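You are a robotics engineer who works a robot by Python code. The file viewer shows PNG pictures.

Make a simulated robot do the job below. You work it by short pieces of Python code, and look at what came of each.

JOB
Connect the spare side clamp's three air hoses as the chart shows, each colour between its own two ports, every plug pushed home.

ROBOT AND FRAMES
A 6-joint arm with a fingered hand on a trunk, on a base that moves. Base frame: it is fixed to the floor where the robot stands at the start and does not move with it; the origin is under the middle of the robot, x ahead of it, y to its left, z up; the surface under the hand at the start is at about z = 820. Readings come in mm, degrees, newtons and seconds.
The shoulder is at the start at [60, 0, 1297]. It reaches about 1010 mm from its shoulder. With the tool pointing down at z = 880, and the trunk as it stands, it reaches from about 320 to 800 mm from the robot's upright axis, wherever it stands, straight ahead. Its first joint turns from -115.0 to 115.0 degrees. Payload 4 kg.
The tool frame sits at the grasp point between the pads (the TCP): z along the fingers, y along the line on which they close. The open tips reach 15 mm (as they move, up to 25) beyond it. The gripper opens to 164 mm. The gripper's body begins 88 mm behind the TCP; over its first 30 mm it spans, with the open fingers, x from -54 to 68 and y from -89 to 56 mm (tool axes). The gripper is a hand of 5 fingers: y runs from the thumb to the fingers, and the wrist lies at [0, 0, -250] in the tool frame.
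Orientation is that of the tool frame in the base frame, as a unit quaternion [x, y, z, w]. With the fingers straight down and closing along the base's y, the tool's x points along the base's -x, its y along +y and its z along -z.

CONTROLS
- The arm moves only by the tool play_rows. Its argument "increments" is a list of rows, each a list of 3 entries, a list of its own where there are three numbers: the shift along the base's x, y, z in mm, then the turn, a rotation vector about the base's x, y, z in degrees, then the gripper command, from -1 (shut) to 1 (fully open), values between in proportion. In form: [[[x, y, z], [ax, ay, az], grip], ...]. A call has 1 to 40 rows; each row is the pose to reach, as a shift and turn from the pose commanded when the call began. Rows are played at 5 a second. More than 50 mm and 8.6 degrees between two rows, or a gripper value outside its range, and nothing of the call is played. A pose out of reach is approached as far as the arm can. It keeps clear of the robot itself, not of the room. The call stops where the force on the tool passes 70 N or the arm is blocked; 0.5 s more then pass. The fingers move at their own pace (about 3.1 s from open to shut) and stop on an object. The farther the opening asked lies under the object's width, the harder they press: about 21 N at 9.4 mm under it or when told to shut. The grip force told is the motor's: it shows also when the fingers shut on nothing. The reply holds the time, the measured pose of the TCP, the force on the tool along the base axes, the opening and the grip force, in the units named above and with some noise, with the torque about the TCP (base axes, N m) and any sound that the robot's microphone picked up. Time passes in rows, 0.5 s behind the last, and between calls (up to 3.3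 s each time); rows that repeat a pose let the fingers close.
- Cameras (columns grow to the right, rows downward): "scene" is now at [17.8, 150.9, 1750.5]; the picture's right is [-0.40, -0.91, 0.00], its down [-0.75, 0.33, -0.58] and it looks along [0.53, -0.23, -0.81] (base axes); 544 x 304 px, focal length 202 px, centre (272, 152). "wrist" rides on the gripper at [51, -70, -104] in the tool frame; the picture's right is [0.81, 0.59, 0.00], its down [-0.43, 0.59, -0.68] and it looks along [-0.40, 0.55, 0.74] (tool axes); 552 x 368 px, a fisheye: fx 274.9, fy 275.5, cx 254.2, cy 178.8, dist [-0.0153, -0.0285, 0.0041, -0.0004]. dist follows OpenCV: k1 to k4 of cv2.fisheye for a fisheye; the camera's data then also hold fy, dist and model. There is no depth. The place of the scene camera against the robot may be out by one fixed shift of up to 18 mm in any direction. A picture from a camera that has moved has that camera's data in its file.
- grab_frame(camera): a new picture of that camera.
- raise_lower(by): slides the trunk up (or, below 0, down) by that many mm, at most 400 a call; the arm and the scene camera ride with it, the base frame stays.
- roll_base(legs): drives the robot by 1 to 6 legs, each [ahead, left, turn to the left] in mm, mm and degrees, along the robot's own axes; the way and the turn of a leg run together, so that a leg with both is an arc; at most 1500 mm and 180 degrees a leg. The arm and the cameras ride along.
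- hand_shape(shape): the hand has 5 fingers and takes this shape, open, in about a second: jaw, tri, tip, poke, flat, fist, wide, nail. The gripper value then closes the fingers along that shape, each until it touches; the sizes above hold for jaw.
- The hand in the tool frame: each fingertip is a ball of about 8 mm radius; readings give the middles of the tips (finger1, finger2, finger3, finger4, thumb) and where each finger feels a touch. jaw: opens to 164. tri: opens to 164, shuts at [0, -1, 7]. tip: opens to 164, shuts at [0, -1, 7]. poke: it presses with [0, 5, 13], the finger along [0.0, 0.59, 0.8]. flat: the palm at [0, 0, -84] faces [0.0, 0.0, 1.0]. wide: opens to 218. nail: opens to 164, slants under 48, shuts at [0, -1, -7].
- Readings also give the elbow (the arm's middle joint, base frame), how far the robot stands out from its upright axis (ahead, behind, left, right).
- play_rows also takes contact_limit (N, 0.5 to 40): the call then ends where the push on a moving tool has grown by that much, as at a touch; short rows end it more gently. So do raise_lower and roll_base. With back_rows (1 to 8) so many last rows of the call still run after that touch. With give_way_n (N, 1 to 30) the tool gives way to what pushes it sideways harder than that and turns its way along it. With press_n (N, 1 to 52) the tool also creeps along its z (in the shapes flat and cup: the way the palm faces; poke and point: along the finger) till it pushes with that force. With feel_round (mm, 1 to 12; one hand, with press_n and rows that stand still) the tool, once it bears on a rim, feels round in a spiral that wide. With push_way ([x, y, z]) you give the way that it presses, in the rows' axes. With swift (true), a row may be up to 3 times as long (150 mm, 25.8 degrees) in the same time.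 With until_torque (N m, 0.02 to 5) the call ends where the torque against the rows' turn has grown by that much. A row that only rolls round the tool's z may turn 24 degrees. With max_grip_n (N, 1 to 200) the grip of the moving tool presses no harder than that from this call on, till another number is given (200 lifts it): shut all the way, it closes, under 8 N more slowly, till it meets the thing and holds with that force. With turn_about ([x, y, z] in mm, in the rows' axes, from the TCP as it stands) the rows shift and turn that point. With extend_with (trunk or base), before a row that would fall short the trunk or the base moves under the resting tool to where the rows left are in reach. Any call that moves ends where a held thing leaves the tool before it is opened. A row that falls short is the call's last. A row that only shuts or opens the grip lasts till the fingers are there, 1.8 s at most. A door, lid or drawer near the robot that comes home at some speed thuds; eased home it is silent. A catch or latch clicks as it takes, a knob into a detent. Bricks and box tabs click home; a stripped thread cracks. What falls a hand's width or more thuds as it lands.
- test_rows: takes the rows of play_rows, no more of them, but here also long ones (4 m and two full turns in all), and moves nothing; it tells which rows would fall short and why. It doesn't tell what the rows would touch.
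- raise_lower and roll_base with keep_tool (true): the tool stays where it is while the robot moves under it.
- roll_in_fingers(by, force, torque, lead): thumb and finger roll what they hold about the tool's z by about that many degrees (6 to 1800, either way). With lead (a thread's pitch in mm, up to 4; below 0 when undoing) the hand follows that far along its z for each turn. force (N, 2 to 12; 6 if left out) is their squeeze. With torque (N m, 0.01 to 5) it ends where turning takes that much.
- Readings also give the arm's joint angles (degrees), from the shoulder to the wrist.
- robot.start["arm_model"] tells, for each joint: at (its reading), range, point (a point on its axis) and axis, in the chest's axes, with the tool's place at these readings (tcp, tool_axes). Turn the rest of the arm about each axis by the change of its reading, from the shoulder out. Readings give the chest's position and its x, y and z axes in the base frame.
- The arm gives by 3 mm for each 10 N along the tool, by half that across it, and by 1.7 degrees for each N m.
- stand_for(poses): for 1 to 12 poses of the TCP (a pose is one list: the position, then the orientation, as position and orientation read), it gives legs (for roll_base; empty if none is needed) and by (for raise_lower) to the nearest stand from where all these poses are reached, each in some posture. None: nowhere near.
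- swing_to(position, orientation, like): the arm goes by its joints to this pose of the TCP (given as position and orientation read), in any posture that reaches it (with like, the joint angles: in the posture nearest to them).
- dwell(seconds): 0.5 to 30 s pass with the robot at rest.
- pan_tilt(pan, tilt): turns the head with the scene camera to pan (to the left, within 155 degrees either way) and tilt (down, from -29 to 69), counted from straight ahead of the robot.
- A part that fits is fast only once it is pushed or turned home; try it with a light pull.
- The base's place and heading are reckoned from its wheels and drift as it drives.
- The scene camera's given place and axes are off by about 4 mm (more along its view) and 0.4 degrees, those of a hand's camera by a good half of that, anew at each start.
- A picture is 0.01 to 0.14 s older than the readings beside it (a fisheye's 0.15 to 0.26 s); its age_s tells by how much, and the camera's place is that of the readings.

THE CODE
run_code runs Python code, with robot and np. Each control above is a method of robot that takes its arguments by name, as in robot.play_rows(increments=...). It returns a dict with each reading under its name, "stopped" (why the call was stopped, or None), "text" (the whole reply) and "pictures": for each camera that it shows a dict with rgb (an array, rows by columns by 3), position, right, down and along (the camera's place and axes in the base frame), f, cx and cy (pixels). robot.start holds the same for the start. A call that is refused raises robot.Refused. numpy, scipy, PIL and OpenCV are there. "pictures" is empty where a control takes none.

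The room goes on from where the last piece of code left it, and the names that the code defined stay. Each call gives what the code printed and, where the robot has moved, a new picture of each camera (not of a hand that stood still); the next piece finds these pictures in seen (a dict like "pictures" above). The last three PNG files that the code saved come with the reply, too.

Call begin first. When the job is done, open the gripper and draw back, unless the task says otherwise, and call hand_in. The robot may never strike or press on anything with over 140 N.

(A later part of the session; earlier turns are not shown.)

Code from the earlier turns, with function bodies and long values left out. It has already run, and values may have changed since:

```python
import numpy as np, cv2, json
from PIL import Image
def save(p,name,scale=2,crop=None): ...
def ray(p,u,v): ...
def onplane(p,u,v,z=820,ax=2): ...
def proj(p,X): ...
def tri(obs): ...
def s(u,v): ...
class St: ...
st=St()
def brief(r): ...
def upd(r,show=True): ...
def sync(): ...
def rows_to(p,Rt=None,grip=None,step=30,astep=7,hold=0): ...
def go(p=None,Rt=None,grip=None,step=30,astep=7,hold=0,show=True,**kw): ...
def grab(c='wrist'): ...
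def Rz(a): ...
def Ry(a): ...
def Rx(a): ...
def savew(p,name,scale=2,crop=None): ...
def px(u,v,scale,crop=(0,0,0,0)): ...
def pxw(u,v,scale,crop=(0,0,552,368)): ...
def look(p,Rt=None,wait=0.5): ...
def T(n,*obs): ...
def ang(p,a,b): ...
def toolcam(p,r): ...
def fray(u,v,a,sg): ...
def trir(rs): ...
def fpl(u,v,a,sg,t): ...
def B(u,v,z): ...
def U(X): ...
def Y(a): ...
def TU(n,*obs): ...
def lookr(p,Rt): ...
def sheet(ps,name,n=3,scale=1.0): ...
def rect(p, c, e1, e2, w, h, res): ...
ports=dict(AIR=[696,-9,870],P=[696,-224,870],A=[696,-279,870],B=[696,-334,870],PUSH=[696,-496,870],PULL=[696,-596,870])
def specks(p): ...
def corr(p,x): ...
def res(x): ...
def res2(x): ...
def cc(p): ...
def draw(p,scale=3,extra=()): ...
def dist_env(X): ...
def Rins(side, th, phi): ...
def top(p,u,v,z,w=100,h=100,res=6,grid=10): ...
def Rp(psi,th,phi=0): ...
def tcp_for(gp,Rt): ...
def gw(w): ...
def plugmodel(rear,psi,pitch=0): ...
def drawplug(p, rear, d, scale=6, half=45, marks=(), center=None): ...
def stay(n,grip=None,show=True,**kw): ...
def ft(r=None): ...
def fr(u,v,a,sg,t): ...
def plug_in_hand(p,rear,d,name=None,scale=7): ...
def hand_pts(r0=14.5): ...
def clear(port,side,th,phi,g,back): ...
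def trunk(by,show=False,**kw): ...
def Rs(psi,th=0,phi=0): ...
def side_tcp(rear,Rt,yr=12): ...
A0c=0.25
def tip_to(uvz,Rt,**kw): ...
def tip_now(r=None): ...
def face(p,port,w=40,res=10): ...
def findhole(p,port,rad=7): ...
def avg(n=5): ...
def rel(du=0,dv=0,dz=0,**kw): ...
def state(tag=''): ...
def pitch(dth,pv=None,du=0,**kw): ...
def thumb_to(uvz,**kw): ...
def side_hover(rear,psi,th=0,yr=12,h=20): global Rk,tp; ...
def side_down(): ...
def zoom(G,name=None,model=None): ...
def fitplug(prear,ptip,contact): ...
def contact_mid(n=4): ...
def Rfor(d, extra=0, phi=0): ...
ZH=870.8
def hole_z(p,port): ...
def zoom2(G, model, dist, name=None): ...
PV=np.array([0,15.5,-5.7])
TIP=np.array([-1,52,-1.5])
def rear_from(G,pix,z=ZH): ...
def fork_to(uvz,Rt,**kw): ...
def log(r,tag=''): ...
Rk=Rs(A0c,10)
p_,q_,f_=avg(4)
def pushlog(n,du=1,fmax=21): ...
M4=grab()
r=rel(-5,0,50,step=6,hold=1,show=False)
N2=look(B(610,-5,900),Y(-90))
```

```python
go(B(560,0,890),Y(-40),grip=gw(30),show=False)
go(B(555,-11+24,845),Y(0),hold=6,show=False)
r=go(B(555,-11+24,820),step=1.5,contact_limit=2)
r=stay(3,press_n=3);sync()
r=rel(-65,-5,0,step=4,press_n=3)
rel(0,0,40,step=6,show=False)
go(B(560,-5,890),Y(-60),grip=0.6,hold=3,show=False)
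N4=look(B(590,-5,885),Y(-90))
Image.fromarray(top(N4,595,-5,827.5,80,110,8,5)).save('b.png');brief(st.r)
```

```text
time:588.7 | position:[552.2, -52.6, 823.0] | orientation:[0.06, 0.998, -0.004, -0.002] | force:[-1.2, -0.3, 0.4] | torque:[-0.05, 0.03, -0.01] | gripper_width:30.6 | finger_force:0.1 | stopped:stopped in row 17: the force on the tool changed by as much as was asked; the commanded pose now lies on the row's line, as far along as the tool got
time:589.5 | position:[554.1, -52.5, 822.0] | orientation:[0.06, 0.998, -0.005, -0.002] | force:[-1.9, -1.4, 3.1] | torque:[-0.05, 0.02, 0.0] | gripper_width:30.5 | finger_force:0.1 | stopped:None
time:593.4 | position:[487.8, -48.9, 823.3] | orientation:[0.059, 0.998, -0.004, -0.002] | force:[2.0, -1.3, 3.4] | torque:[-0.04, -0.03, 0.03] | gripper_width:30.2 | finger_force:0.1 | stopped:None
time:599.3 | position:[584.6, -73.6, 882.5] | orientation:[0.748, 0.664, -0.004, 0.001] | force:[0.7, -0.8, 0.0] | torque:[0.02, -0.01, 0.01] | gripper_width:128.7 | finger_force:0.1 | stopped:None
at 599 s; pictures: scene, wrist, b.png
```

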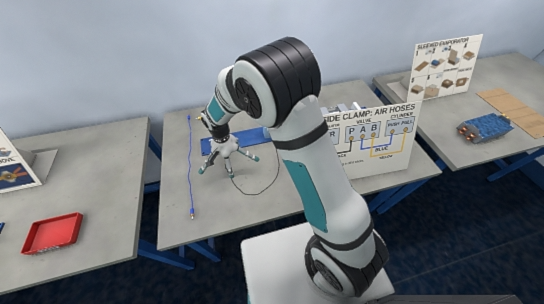

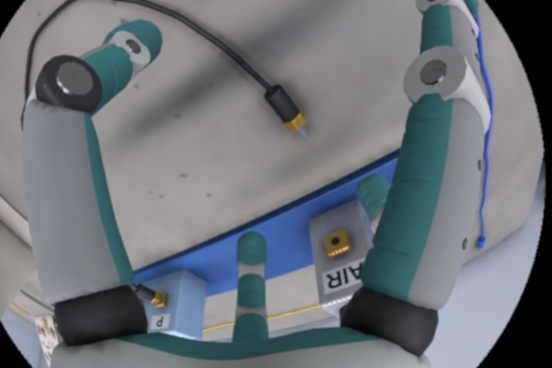

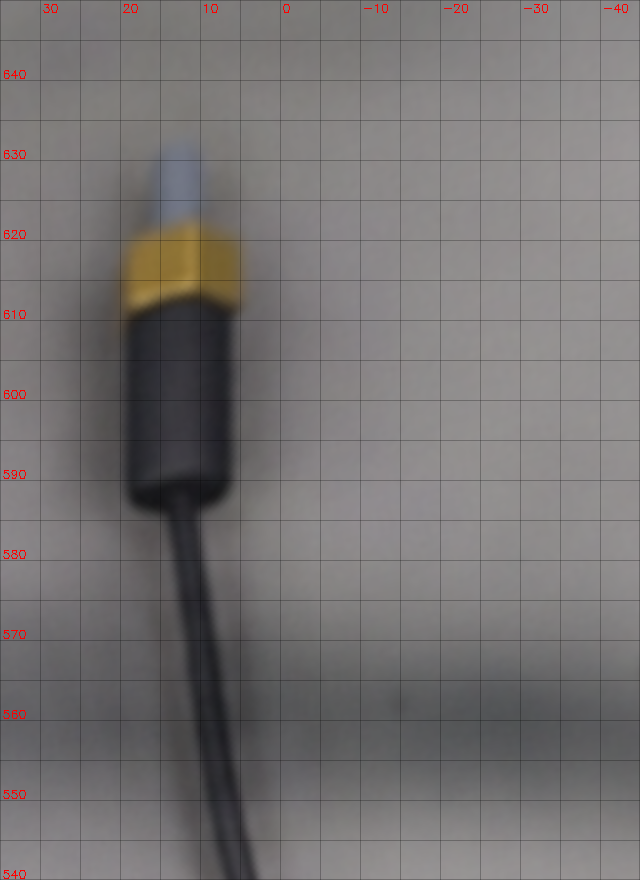

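```python
def side_pick(rear,psi,th=-3,yr=13,wl=(34,28,21)):
    side_hover(rear,psi,th,yr)
    G=side_down()
    Image.fromarray(drawplug(cc(G),*plugmodel(rear,psi),scale=6)).save('b.png')
    for w in wl:
        r=stay(4,gw(w),False,max_grip_n=6);log(r)
    go(st.p+[0,0,6],step=1.5,hold=1,show=False)
    r=go(st.p+[0,0,36],step=6,hold=3,show=False);log(r);ft()
side_pick([588.5,12.7,827.5],0)
cm=contact_mid();print(cm)
G=grab();zoom(G,'a.png');
```

```text
time:605.6 | position:[572.1, -53.3, 820.1] | orientation:[0.747, 0.664, -0.018, -0.017] | force:[0.1, -0.1, 1.5] | torque:[0.0, -0.03, 0.02] | gripper_width:46.9 | finger_force:0.0 | stopped:stopped in row 8: the force on the tool changed by as much as was asked; the commanded pose now lies on the row's line, as far along as the tool got
   >> touch: [-, [17.2, 24.0, 0.0], -, -, -]
   tips [[112.4, -36.8, -10.6], [16.8, 23.8, -8.2], [-18.1, 24.1, -8.2], [-113.6, -34.9, -10.7], [-0.4, -30.2, -7.7]]
 pinch [591.   12.6 826.3] lean -2.8 F [-0.  -0.1  0.7] T [-1.8 -2.2 -1. ] w 33.3 0.1 [None, [13.9, 19.3, 0.4], [-13.5, 19.5, 0.8], None, None] None None
 pinch [591.   12.6 826.5] lean -2.8 F [-0.2 -0.2  0.7] T [-0.2 -7.1 -4. ] w 28.1 0.0 [None, [10.1, 18.0, -3.4], [-9.2, 18.8, -3.7], None, None] None None
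 pinch [590.9  12.6 826.5] lean -2.8 F [-0.5 -0.3  2.6] T [-1.6 -3.2  0. ] w 21.1 0.0 [None, [8.5, 14.9, -4.4], [-7.9, 14.7, -4.9], None, None] None None
 pinch [590.6  12.8 867.8] lean -2.8 F [-0.3  0.2  0.1] T [-1.1  0.9  3. ] w 20.9 0.1 [None, [7.3, 15.0, -6.5], [-6.7, 15.0, -6.5], None, None] None None
   tips [[112.9, -37.0, -10.5], [12.0, 15.6, -7.0], [-12.1, 14.3, -6.7], [-112.8, -37.3, -11.3], [-0.1, -18.2, -6.2]]
[ 0.  15.1 -7. ]
at 617 s; pictures: scene, wrist, b.png, a.png
```

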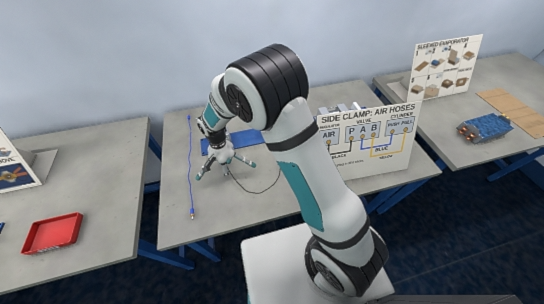

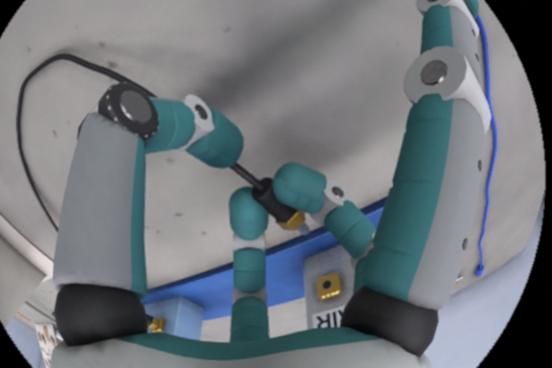

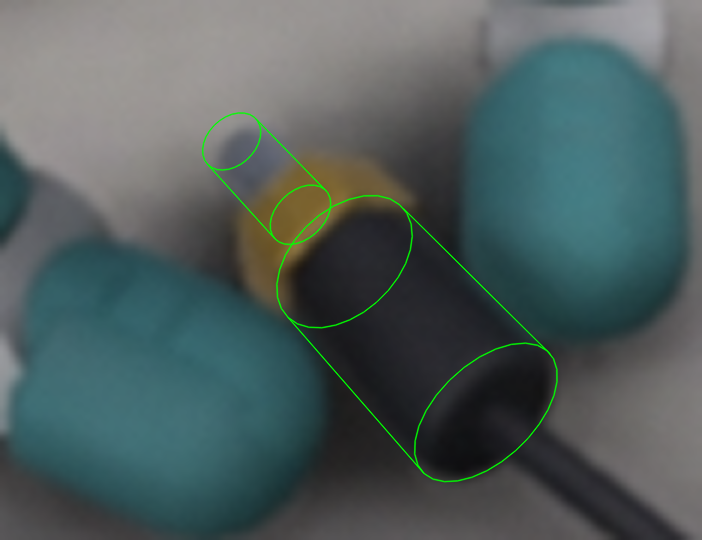

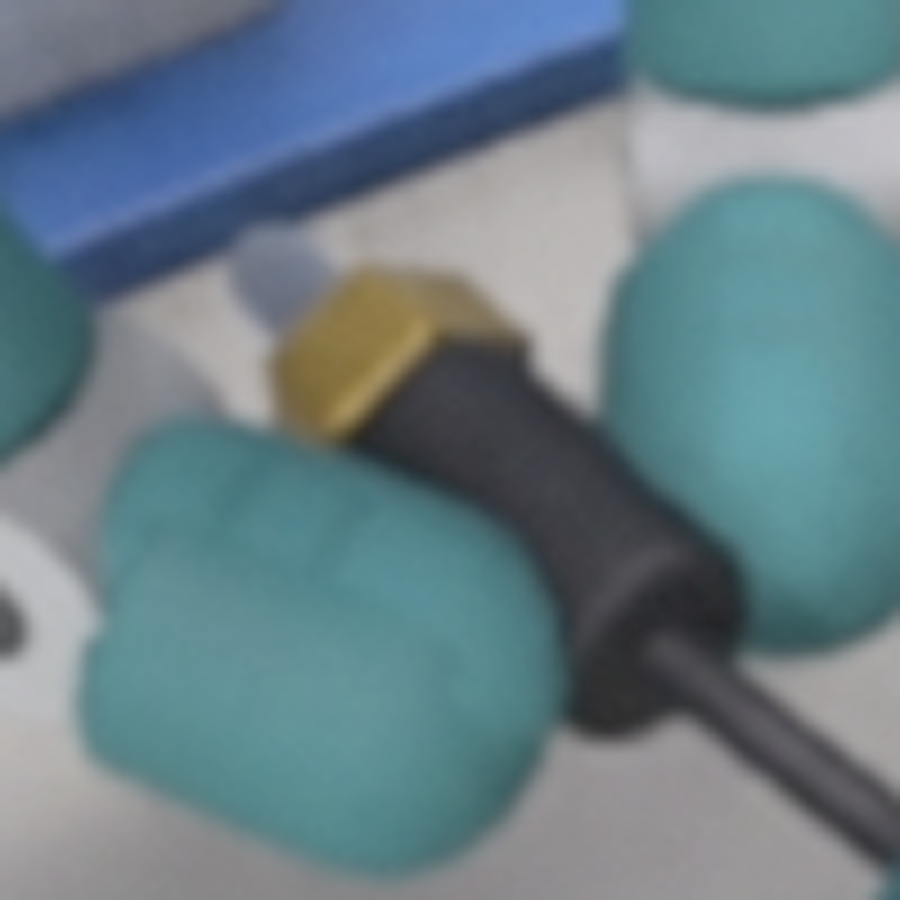

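```python
PR,PD=fitplug((650,645),(272,267),cm)
def approach(port,extra=0,phi=0,far=True):
    global TIP,Rk,PV
    TIP=PR+43.5*PD;Rk=Rfor(PD,extra,phi);P=np.array(ports[port],float)
    if far: tip_to(P+[-45,0,5],Rk,step=12,astep=4,hold=2,show=False)
    p_,q_,f_=avg(4);st.p,st.R=p_,q_
    tip_to(P+[-26,0,0],Rk,step=8,hold=3,show=False);e1=hole_z(grab(),port)
    tip_to(P+[-21,0,0],Rk,step=8,hold=3,show=False);e2=hole_z(grab(),port)
    print('hole',e1,e2,'was',P)
    est=(e1+e2)/2
    if np.linalg.norm(est-P)>8: print('hole far off');return
    ports[port]=est
    tip_to(est-[5,0,0],Rk,step=4,hold=3,show=False);state()
    zoom2(grab(),(PR,PD),5,'a.png')
ports['AIR']=np.array([695.5,-3.8,870.8])
approach('AIR')
```

```text
rear [ 0.1 10.4 -7.1] yaw(to +x) -0.8 pitch(nose to +z) 1.8 tip [-0.5 53.9 -5.8] res [-0.   0.  -0.   0.  -0.1  0.  -0. ]
hole [696.3  -3.8 870.8] [696.3  -2.8 870.8] was [695.5  -3.8 870.8]
 tip [692.5  -2.6 871. ] F [-0.   0.1 -0.3] touch [None, [6.8, 14.4, -7.2], [-6.7, 14.9, -7.0], None, None]
at 625 s; pictures: scene, wrist, a.png
```

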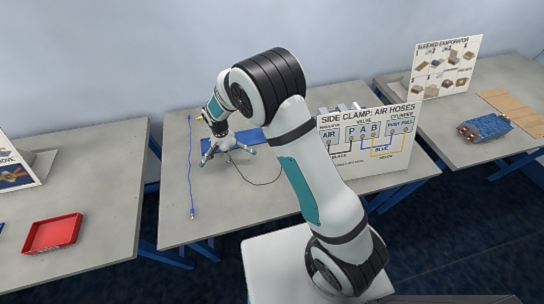

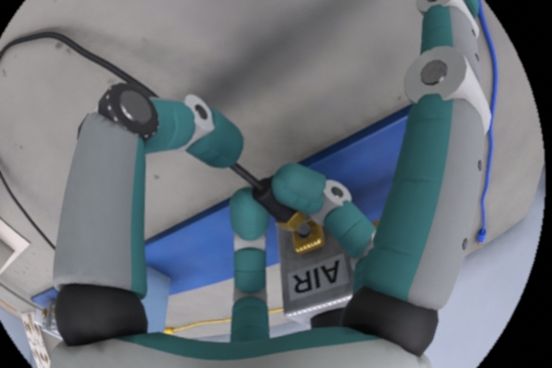

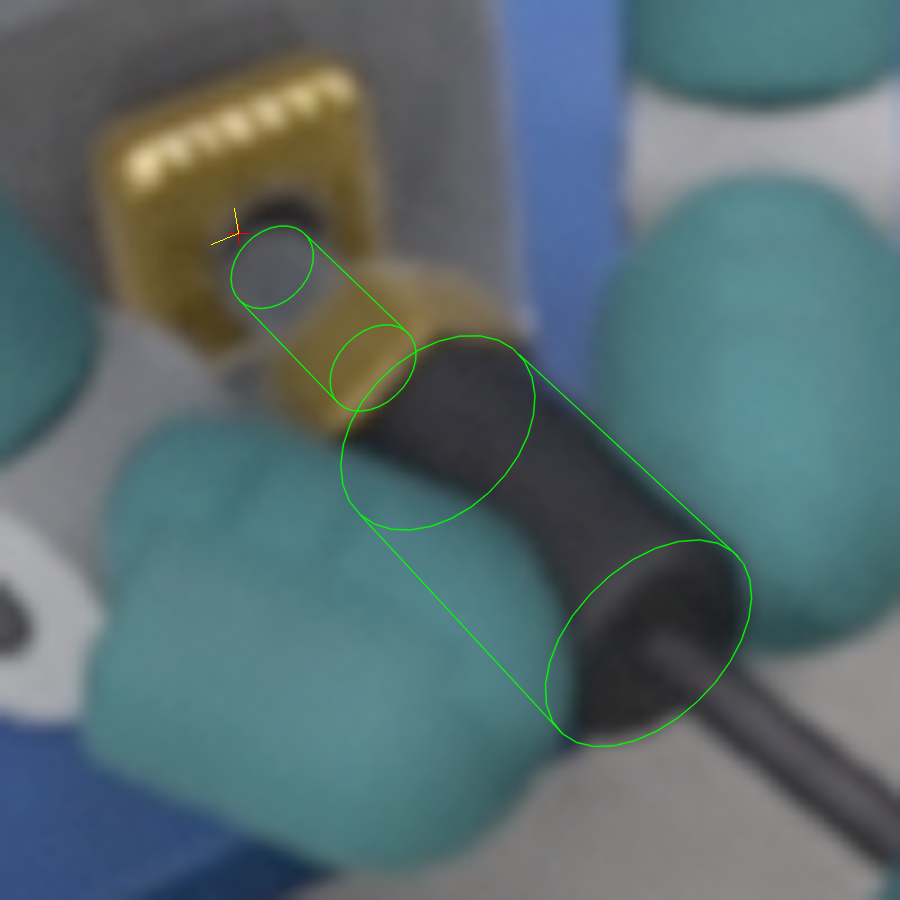

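```python
PV=np.array([0,15,-7.])
rel(0,-1.8,-0.4,hold=1,show=False)
r=rel(14,step=1,contact_limit=4,show=False);log(r);state()
zoom2(grab(),(PR,PD),0,'a.png');
```

```text
pinch [662.2  -4.3 870. ] lean 2.0 F [-0.6 -0.2 -0.1] T [-3.6 -3.4  1. ] w 20.9 0.1 [None, [7.2, 15.1, -6.5], [-7.0, 14.7, -6.1], None, None] None stopped in row 13: the force on the tool changed by as much as was asked; the commanded pose now lies on the row's line, as far along as the tool got
 tip [701.1  -4.1 870.2] F [-0.9 -0.5 -0.3] touch [None, [7.4, 15.6, -6.6], [-7.0, 15.0, -6.9], None, None]
at 631 s; pictures: scene, wrist, a.png
```

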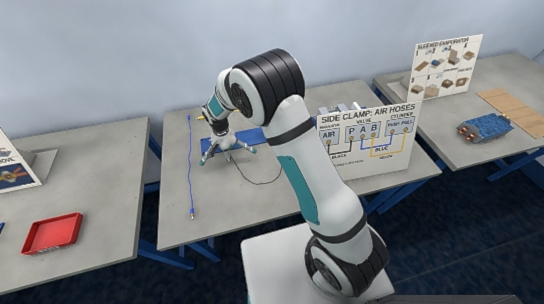

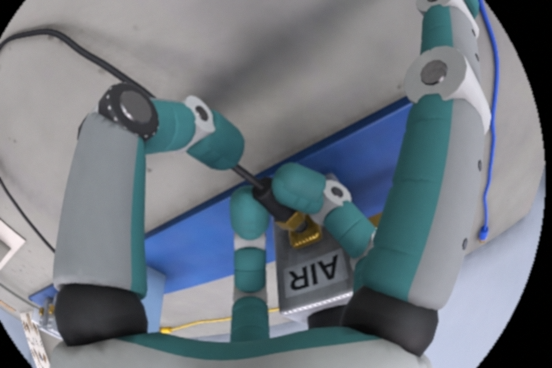

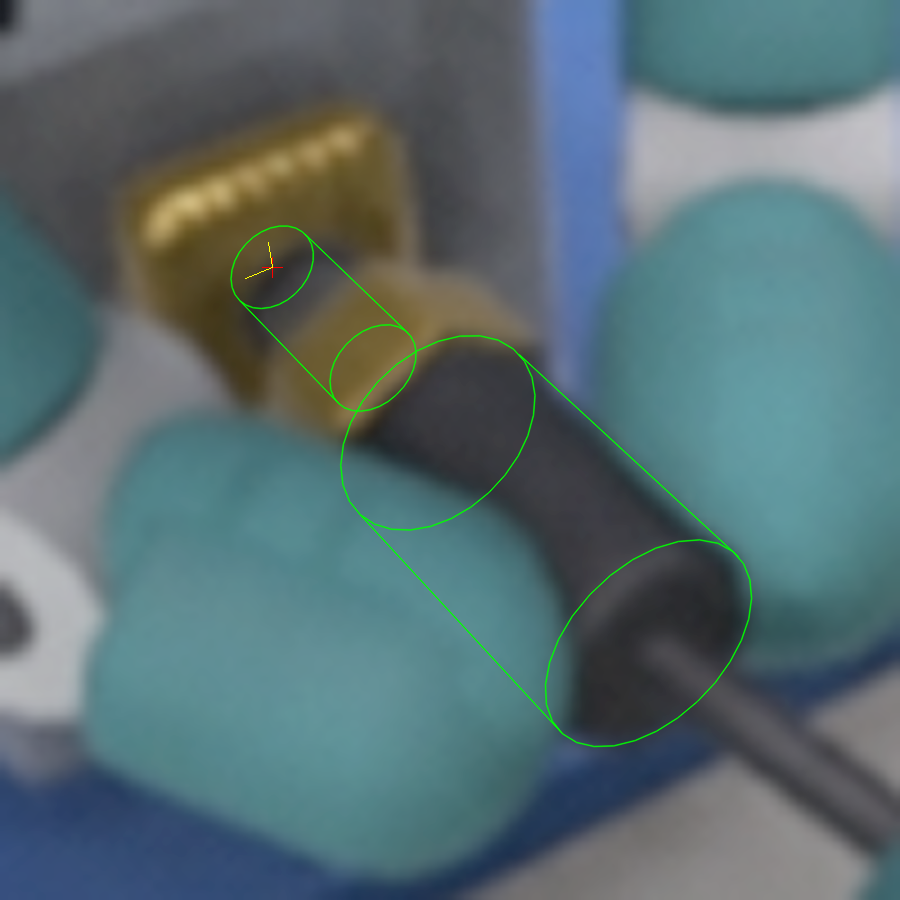

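```python
for i in range(2):
    r=pitch(4,du=0.7,astep=1,hold=2,show=False);F=log(r)
r=rel(1.5,0,0.5,grip=gw(17),hold=4,show=False);log(r)
def pushlog(n,du=1,fmax=18.5):
    snapped=False;Fp=0
    for i in range(n):
        r=rel(du,hold=2,show=False);F=log(r,i)
        if r.get('heard'): snapped=True
        if -F[0]>fmax or r['stopped']: break
        if -F[0]<Fp-5: print('force fell');break
        Fp=-F[0]
    return snapped
print(pushlog(22,1.2,18.5))
zoom(grab(),'a.png');
```

```text
pinch [662.5  -4.  870.7] lean 5.9 F [-2.  -0.1 -1. ] T [-3.3  2.6 -2. ] w 21.4 0.0 [None, [7.2, 15.2, -6.8], [-6.1, 14.7, -7.3], None, None] None None
 pinch [662.6  -4.5 869.4] lean 9.6 F [-3.9  0.2 -1.8] T [ 2.3  6.3 -4. ] w 21.3 0.1 [None, [6.5, 15.0, -7.0], [-7.3, 14.5, -6.7], None, None] None None
 pinch [663.9  -3.5 870.3] lean 9.8 F [-0.8 -0.3 -0.4] T [-1.1  0.9  1. ] w 17.4 0.1 [None, [6.3, 14.5, -6.0], [-7.8, 13.5, -4.2], None, None] None None
0 pinch [665.3  -2.8 870.5] lean 9.8 F [-3.3 -0.3 -0.4] T [ 0.2 -2.  -1. ] w 17.6 0.0 [None, [6.2, 13.1, -5.7], [-7.0, 13.0, -5.5], None, None] None None
1 pinch [666.2  -4.6 870.3] lean 9.8 F [-3.6 -0.3 -0.7] T [ 3.3 -2.6 -2. ] w 17.6 0.1 [None, [6.8, 12.6, -5.2], [-6.8, 12.8, -6.2], None, None] None None
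2 pinch [667.   -3.5 870.1] lean 9.8 F [-5.6 -0.6 -0.2] T [ 2.1 -0.8 -2. ] w 17.0 0.0 [None, [7.5, 12.2, -7.3], [-6.2, 13.4, -5.7], None, None] None None
3 pinch [666.7  -3.8 869.2] lean 9.8 F [-6.9 -0.6  0.3] T [ 2.5 -3.7 -5. ] w 16.7 0.0 [None, [6.6, 13.3, -6.6], [-5.9, 13.1, -6.5], None, None] None None
4 pinch [667.2  -4.1 869.5] lean 9.8 F [-8.9 -0.5  0.1] T [ 2.  -8.8 -1. ] w 17.8 0.1 [None, [5.4, 12.5, -6.6], [-6.1, 12.6, -5.8], None, None] None None
5 pinch [667.8  -4.2 869.5] lean 9.8 F [-10.2   0.3   0.5] T [-4.  -8.5 -2. ] w 17.4 0.0 [None, [5.6, 13.0, -6.1], [-6.2, 13.3, -6.0], None, None] None None
6 pinch [668.2  -4.1 869.8] lean 9.7 F [-11.1  -0.    0.5] T [  4.6 -13.6  -2. ] w 17.1 0.0 [None, [5.3, 12.7, -5.9], [-6.2, 13.0, -5.2], None, None] None None
7 pinch [670.   -4.9 870.2] lean 9.7 F [-13.   -0.2   0.1] T [  1.5 -12.9  -1. ] w 17.1 0.2 [None, [6.0, 12.4, -7.1], [-5.0, 13.0, -5.5], None, None] None None
8 pinch [671.3  -3.  870.1] lean 9.7 F [-13.5  -0.4   0.6] T [  1.3 -10.9   1. ] w 16.8 0.1 [None, [6.4, 12.1, -7.0], [-6.8, 12.1, -6.7], None, None] None None
9 pinch [671.1  -3.1 870.2] lean 9.7 F [-15.3  -0.1   0.8] T [ 3.2 -9.7 -1. ] w 16.7 0.0 [None, [6.3, 11.3, -6.8], [-6.0, 11.4, -6.8], None, None] None None
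10 pinch [672.4  -4.5 870.8] lean 9.8 F [-14.9   0.4   1.3] T [ -0.6 -12.2   2. ] w 16.9 0.1 [None, [6.1, 11.4, -7.4], [-6.4, 12.8, -5.6], None, None] None None
11 pinch [675.2  -3.7 871. ] lean 9.8 F [-12.   -0.1   1.6] T [ -0.4 -14.1   1. ] w 17.6 0.1 [None, [6.1, 13.1, -6.2], [-6.4, 11.4, -5.9], None, None] snap None
12 pinch [675.6  -3.4 871. ] lean 9.8 F [-14.   -0.4   2.5] T [ -0.1 -16.1  -1. ] w 17.3 0.1 [None, [5.8, 11.8, -6.6], [-6.2, 12.4, -5.7], None, None] None None
13 pinch [676.2  -3.6 870.9] lean 9.7 F [-16.    0.2   1.9] T [ -1.8 -10.3  -1. ] w 16.6 0.1 [None, [6.6, 11.8, -6.7], [-6.1, 12.0, -6.1], None, None] None None
14 pinch [675.3  -2.7 869.9] lean 9.7 F [-18.3   0.1   2.4] T [ -1.2 -15.2  -3. ] w 16.7 0.0 [None, [5.1, 12.0, -7.4], [-6.1, 11.7, -6.6], None, None] None None
15 pinch [675.8  -2.6 870.2] lean 9.7 F [-20.4   0.8   2.9] T [ -0.9 -26.3  -5. ] w 17.7 0.2 [None, [5.2, 11.4, -7.0], [-6.1, 10.9, -7.1], None, None] None None
True
at 650 s; pictures: scene, wrist, a.png
```

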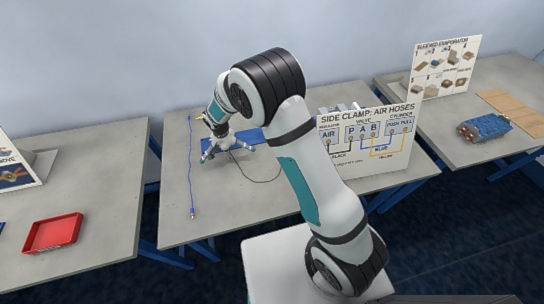

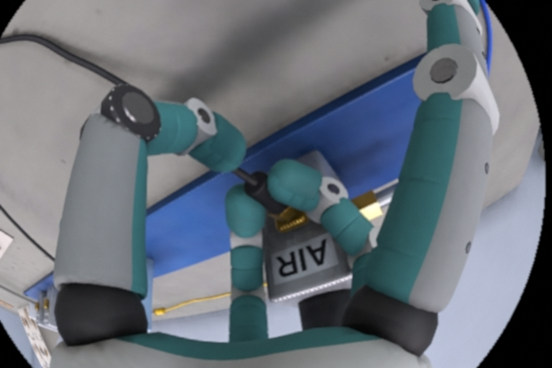

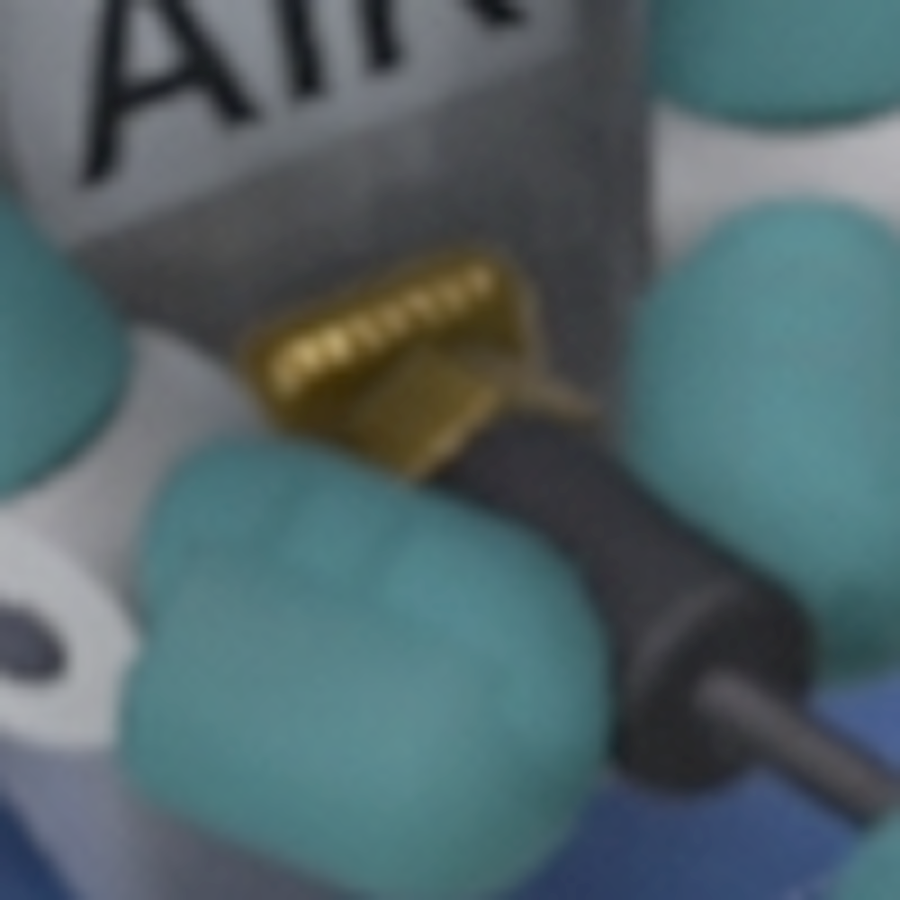

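```python
def release():
    F=U(st.r.get('mean force',st.r['force']))
    for i in range(6):
        if F[0]>-4: break
        r=rel(max(-5,(F[0]+2)/2.2),hold=2,show=False);F=log(r,'ease')
    for w in(26,34,42,50):
        if gw(w)<=st.grip: continue
        r=rel(min(0,max(-4,(F[0]+1)/2.2)),0,np.clip(F[2]/2.5,-1.5,1.5),grip=gw(w),hold=3,show=False);F=log(r,'open')
    ft()
    return not r.get('touch')
ok=release();print(ok)
zoom(grab(),'a.png');
```

```text
ease pinch [674.   -3.1 871.1] lean 9.9 F [-12.9   0.7   3. ] T [  1.5 -12.9  -2. ] w 17.0 0.0 [None, [6.0, 12.8, -5.9], [-6.1, 13.0, -5.8], None, None] None None
ease pinch [671.4  -3.1 870.5] lean 10.0 F [-8.9  1.   2. ] T [-2.2 -7.3 -1. ] w 17.9 0.1 [None, [6.0, 15.0, -5.4], [-6.3, 14.9, -6.6], None, None] None None
ease pinch [670.4  -2.7 872.2] lean 10.1 F [-3.2 -0.   2.5] T [-3.  -0.4 -5. ] w 17.7 0.0 [None, [5.2, 15.3, -5.5], [-6.4, 14.8, -5.5], None, None] None None
open pinch [667.8  -2.4 871.5] lean 9.8 F [-3.4 -0.5 -2. ] T [ 5.7  2.7 -1. ] w 27.7 0.0 [None, [6.1, 18.7, -7.1], [-5.7, 18.3, -6.1], None, None] None None
open pinch [667.7  -3.4 869.3] lean 9.7 F [-5.3  0.9 -2.6] T [-1.1  0.9 -4. ] w 34.1 0.0 [None, [5.9, 20.3, -7.6], [-6.3, 20.4, -7.5], None, None] None None
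open pinch [665.1  -3.6 869. ] lean 9.8 F [-7.2 -0.6 -0.6] T [ -0.6 -12.2  -3. ] w 42.1 0.1 [None, [6.0, 25.4, -6.3], [-6.0, 26.4, -7.2], None, None] None None
open pinch [664.5  -2.8 869.9] lean 9.9 F [-0.9 -0.3 -0.1] T [-2.1  0.8 -1. ] w 50.6 0.0 None None None
   tips [[111.4, -36.2, -10.4], [20.1, 26.8, -6.2], [-19.5, 28.2, -6.1], [-113.2, -37.7, -11.2], [0.2, -33.3, -6.1]]
True
at 659 s; pictures: scene, wrist, a.png
```

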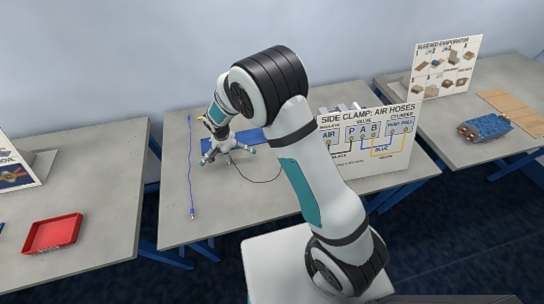

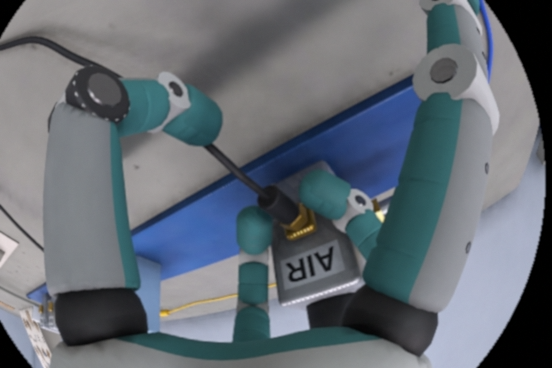

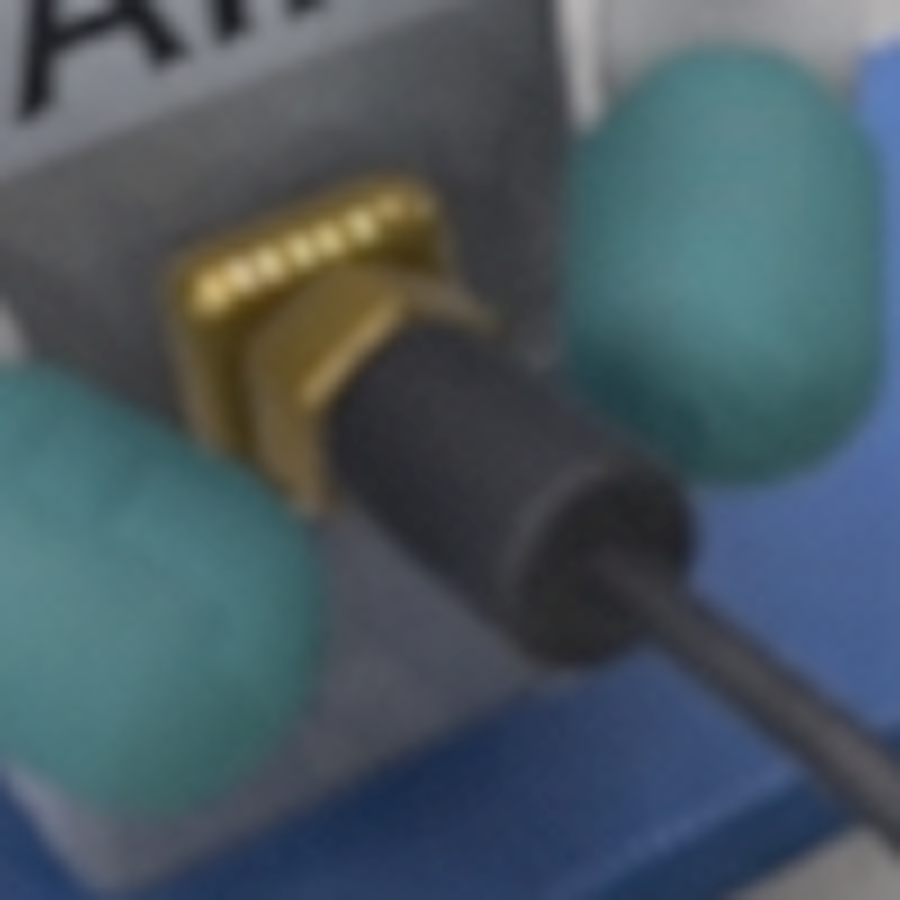

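```python
r=rel(-8,0,0,step=3,hold=1,show=False)
r=rel(-6,0,55,step=6,hold=1,show=False);log(r)
go(B(650,-5,985),Y(-100),grip=1,hold=3,show=False)
N2=look(B(690,-5,975),Y(-144))
Image.fromarray(top(N2,682,-4,870.8,50,60,12,5)).save('a.png')
Sn=grab('scene');save(Sn,'b.png',5,(140,90,400,250))
```

```text
pinch [651.6  -3.2 924.3] lean 9.9 F [-0.5 -0.5 -1.2] T [-1.3  2.9  2. ] w 50.4 0.1 None None None
at 666 s; pictures: scene, wrist, a.png, b.png
```

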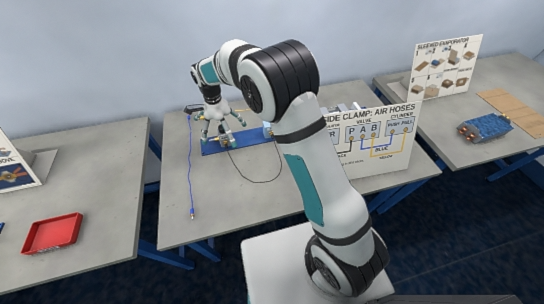

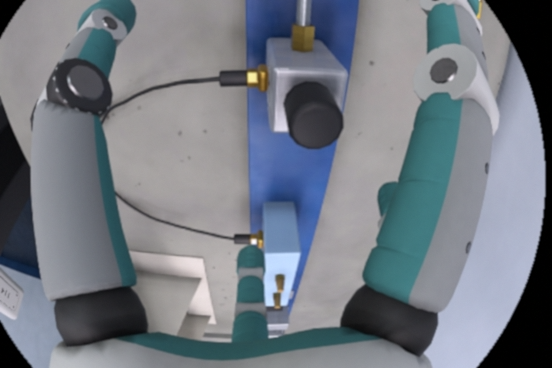

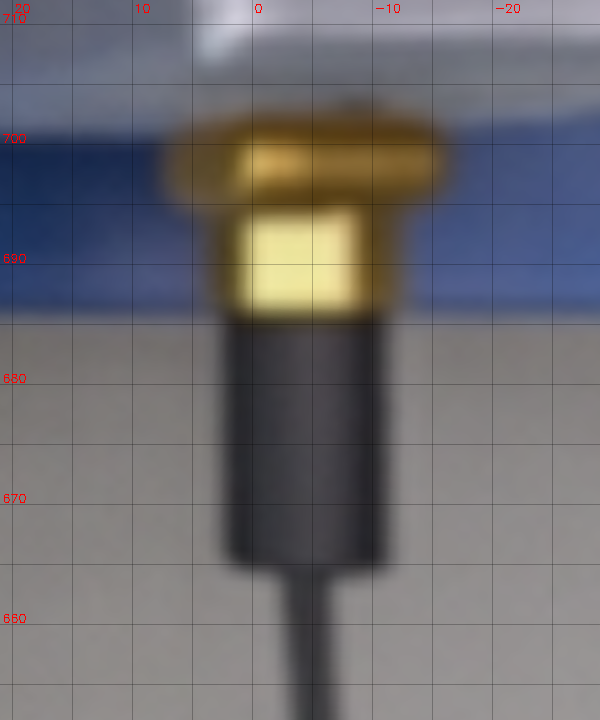

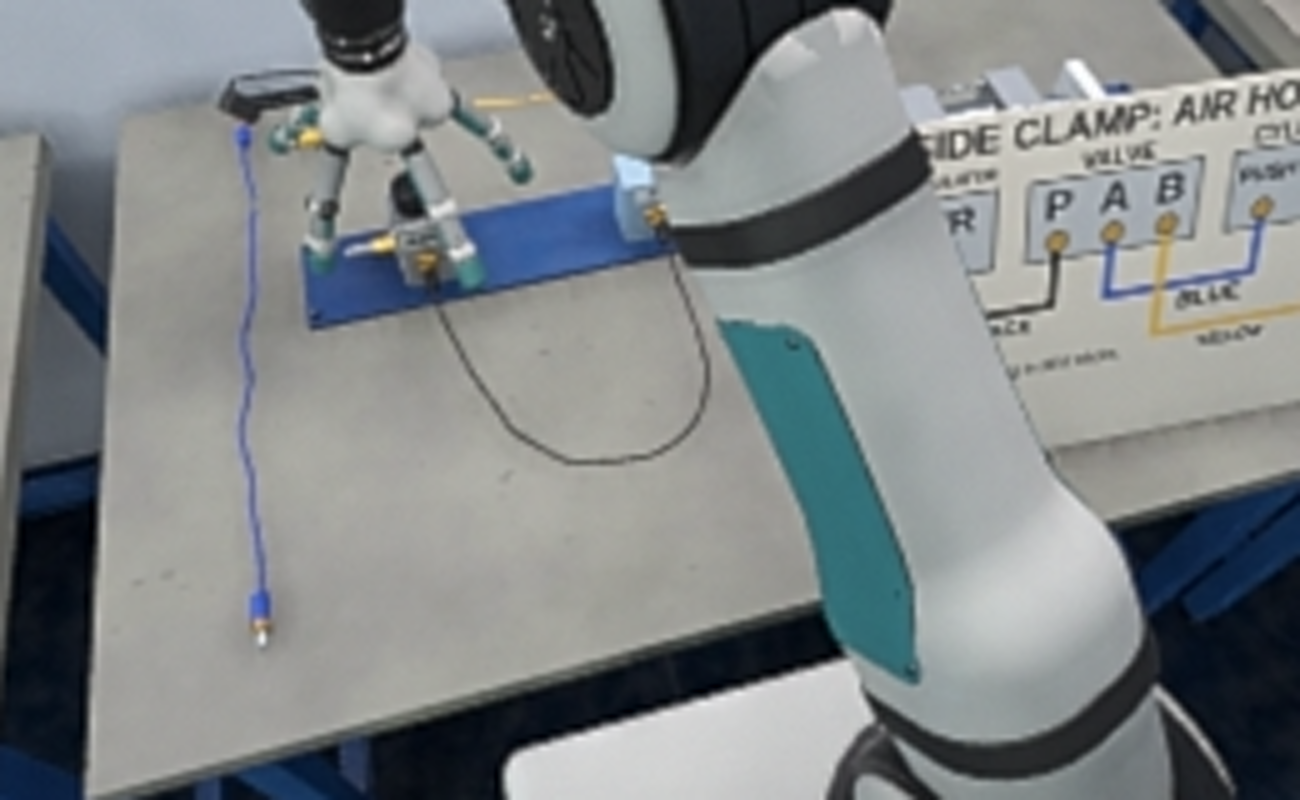

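```python
go(B(600,60,980),Rs(40),show=False)
go(B(480,165,950),Rs(130),show=False)
p_,q_,f_=avg(3);st.p,st.R=p_,q_
N4=look(B(460,168,885),Rs(178))
print(st.r['joint angles'])
Image.fromarray(top(N4,455,168,827.5,80,120,8,5)).save('b.png');brief(st.r)
```

```text
[-49.4, 33.4, 0.0, 106.5, -0.2, 40.1, -128.8]
time:675.5 | position:[477.1, 114.7, 885.8] | orientation:[-0.653, 0.757, -0.001, -0.001] | force:[-0.5, -0.7, 0.4] | torque:[-0.01, 0.02, -0.02] | gripper_width:163.4 | finger_force:0.0 | stopped:None
at 676 s; pictures: scene, wrist, b.png
```

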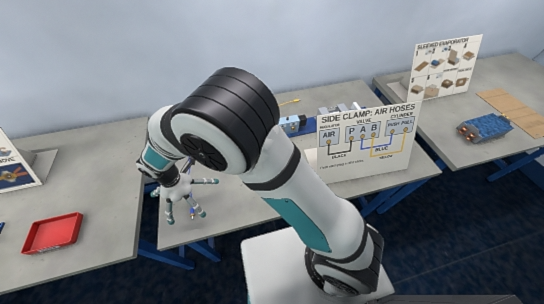

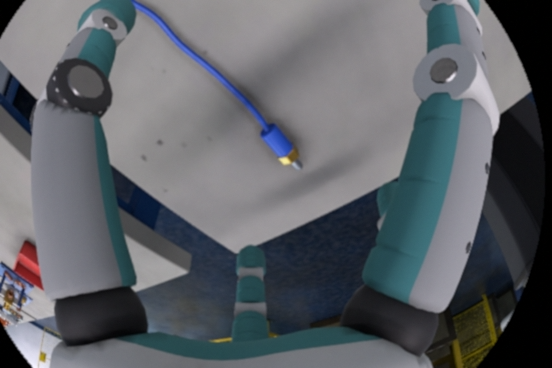

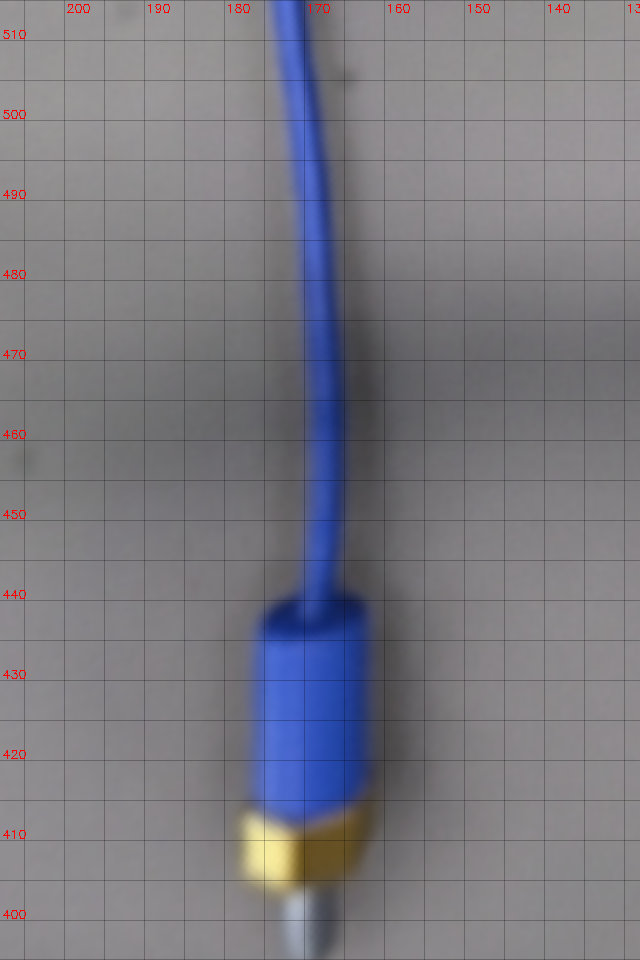

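```python
side_pick([438,169,827.5],179.3,-4,14)
cm=contact_mid();print(cm)
G=grab();zoom(G,'a.png');
```

```text
time:682.1 | position:[468.3, 114.7, 822.8] | orientation:[-0.662, 0.749, -0.025, 0.022] | force:[0.9, 0.4, 0.0] | torque:[0.0, 0.02, 0.02] | gripper_width:46.2 | finger_force:0.0 | stopped:stopped in row 8: the force on the tool changed by as much as was asked; the commanded pose now lies on the row's line, as far along as the tool got
   tips [[112.4, -37.1, -10.4], [17.1, 24.4, -8.5], [-17.2, 23.7, -6.5], [-112.0, -35.7, -11.2], [-0.7, -30.5, -8.2]]
 pinch [436.3 168.7 828.8] lean 3.8 F [0.2 0.  0.3] T [-0.1  1.  -2. ] w 33.8 0.0 None None None
 pinch [436.2 168.6 829.1] lean 3.8 F [ 0.2 -0.1  0.6] T [-0.2  2.  -3. ] w 27.4 0.0 [None, [8.0, 18.1, -4.6], [-6.5, 18.3, -5.6], None, None] None None
 pinch [436.4 168.8 829.3] lean 3.8 F [-0.2 -0.1  1.8] T [ 0.1 -1.  -2. ] w 21.2 0.1 [None, [6.4, 14.8, -6.2], [-5.2, 14.9, -5.9], None, None] None None
 pinch [436.1 167.9 869.3] lean 3.8 F [ 0.   0.1 -0.1] T [-1.9 -1.2  1. ] w 21.2 0.1 [None, [7.2, 14.5, -6.7], [-6.8, 15.5, -6.3], None, None] None None
   tips [[112.9, -37.2, -10.5], [11.5, 14.5, -7.0], [-12.2, 15.2, -7.0], [-112.7, -36.3, -10.5], [-0.1, -19.8, -7.2]]
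[ 0.2 14.7 -5.9]
at 693 s; pictures: scene, wrist, b.png, a.png
```

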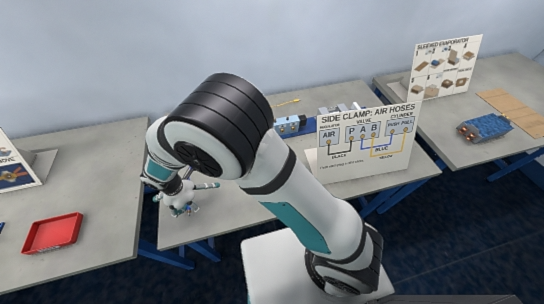

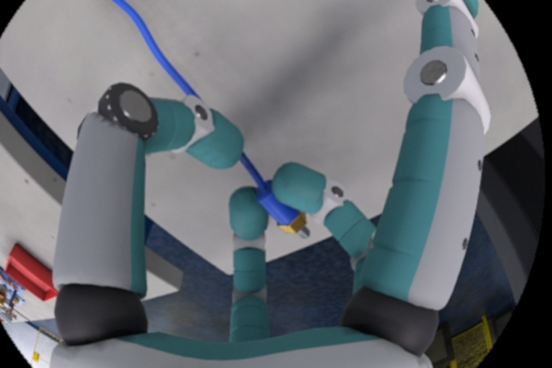

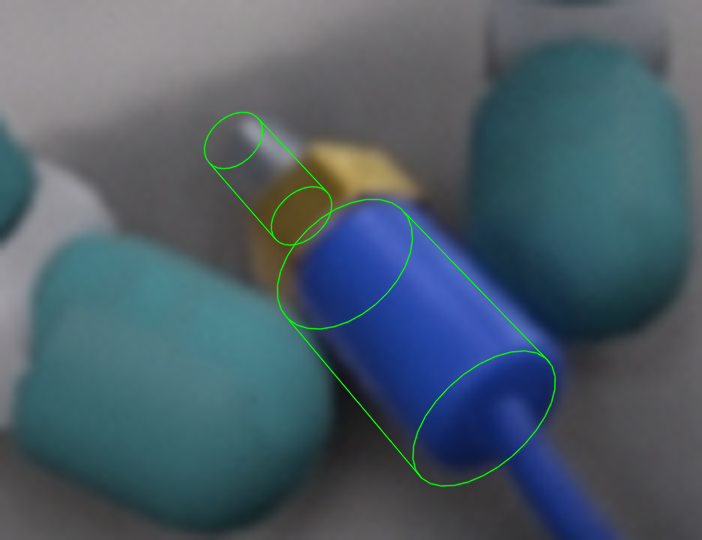

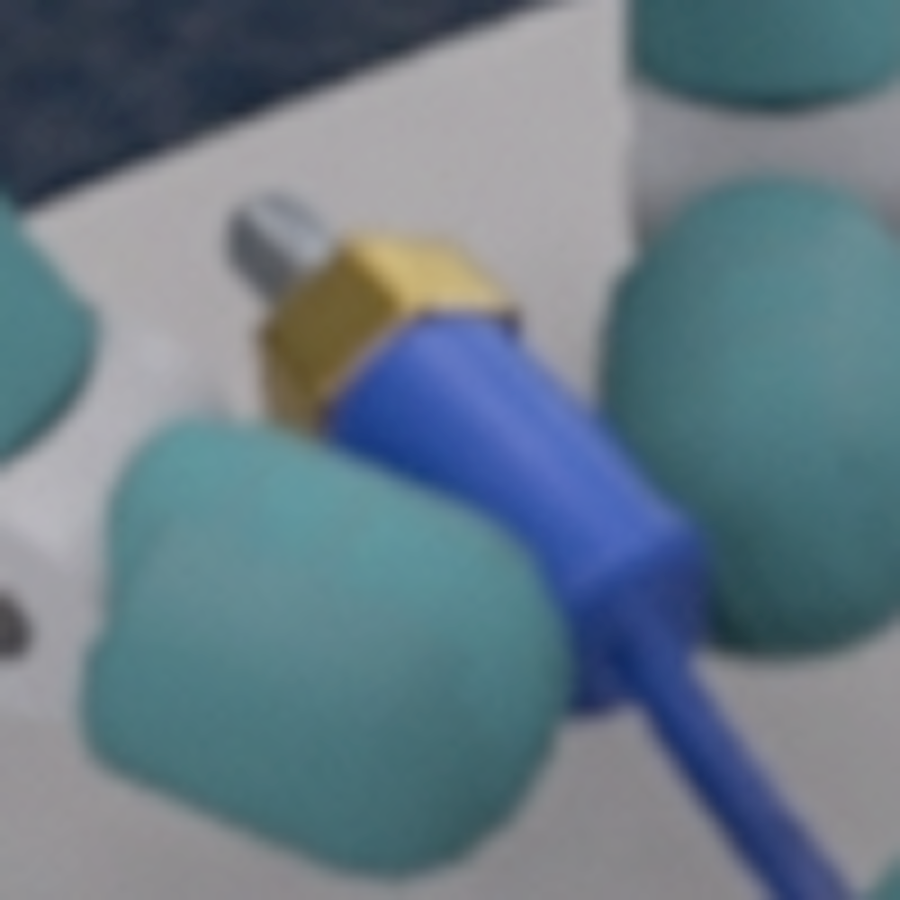

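```python
PR,PD=fitplug((622,622),(267,235),cm)
go(B(440,190,1000),Rs(179),step=12,show=False)
r=go(B(430,200,1110),Rs(179),step=12,hold=1,show=False);log(r)
r=trunk(80);log(r)
Sn=grab('scene');save(Sn,'b.png',4,(110,40,380,270))
zoom(grab(),'a.png',(PR,PD));
```

```text
rear [-0.1 13.6 -6.1] yaw(to +x) -2.1 pitch(nose to +z) 0.2 tip [-1.8 57.  -5.9] res [ 0.1 -0.1  0.  -0.   0.5  0.   0.3]
 pinch [ 413.6  201.1 1115.1] lean 0.1 F [ 0.3 -0.6  0.2] T [ 0.  0. -2.] w 21.1 0.1 [None, [6.0, 15.4, -7.3], [-6.7, 14.8, -6.0], None, None] None None
 pinch [ 414.9  202.4 1195.7] lean -0.0 F [-0.3 -0.3  0.6] T [1.8 2.2 2. ] w 21.2 0.0 [None, [5.7, 15.1, -5.6], [-6.3, 14.6, -5.6], None, None] None None
at 700 s; pictures: scene, wrist, b.png, a.png
```

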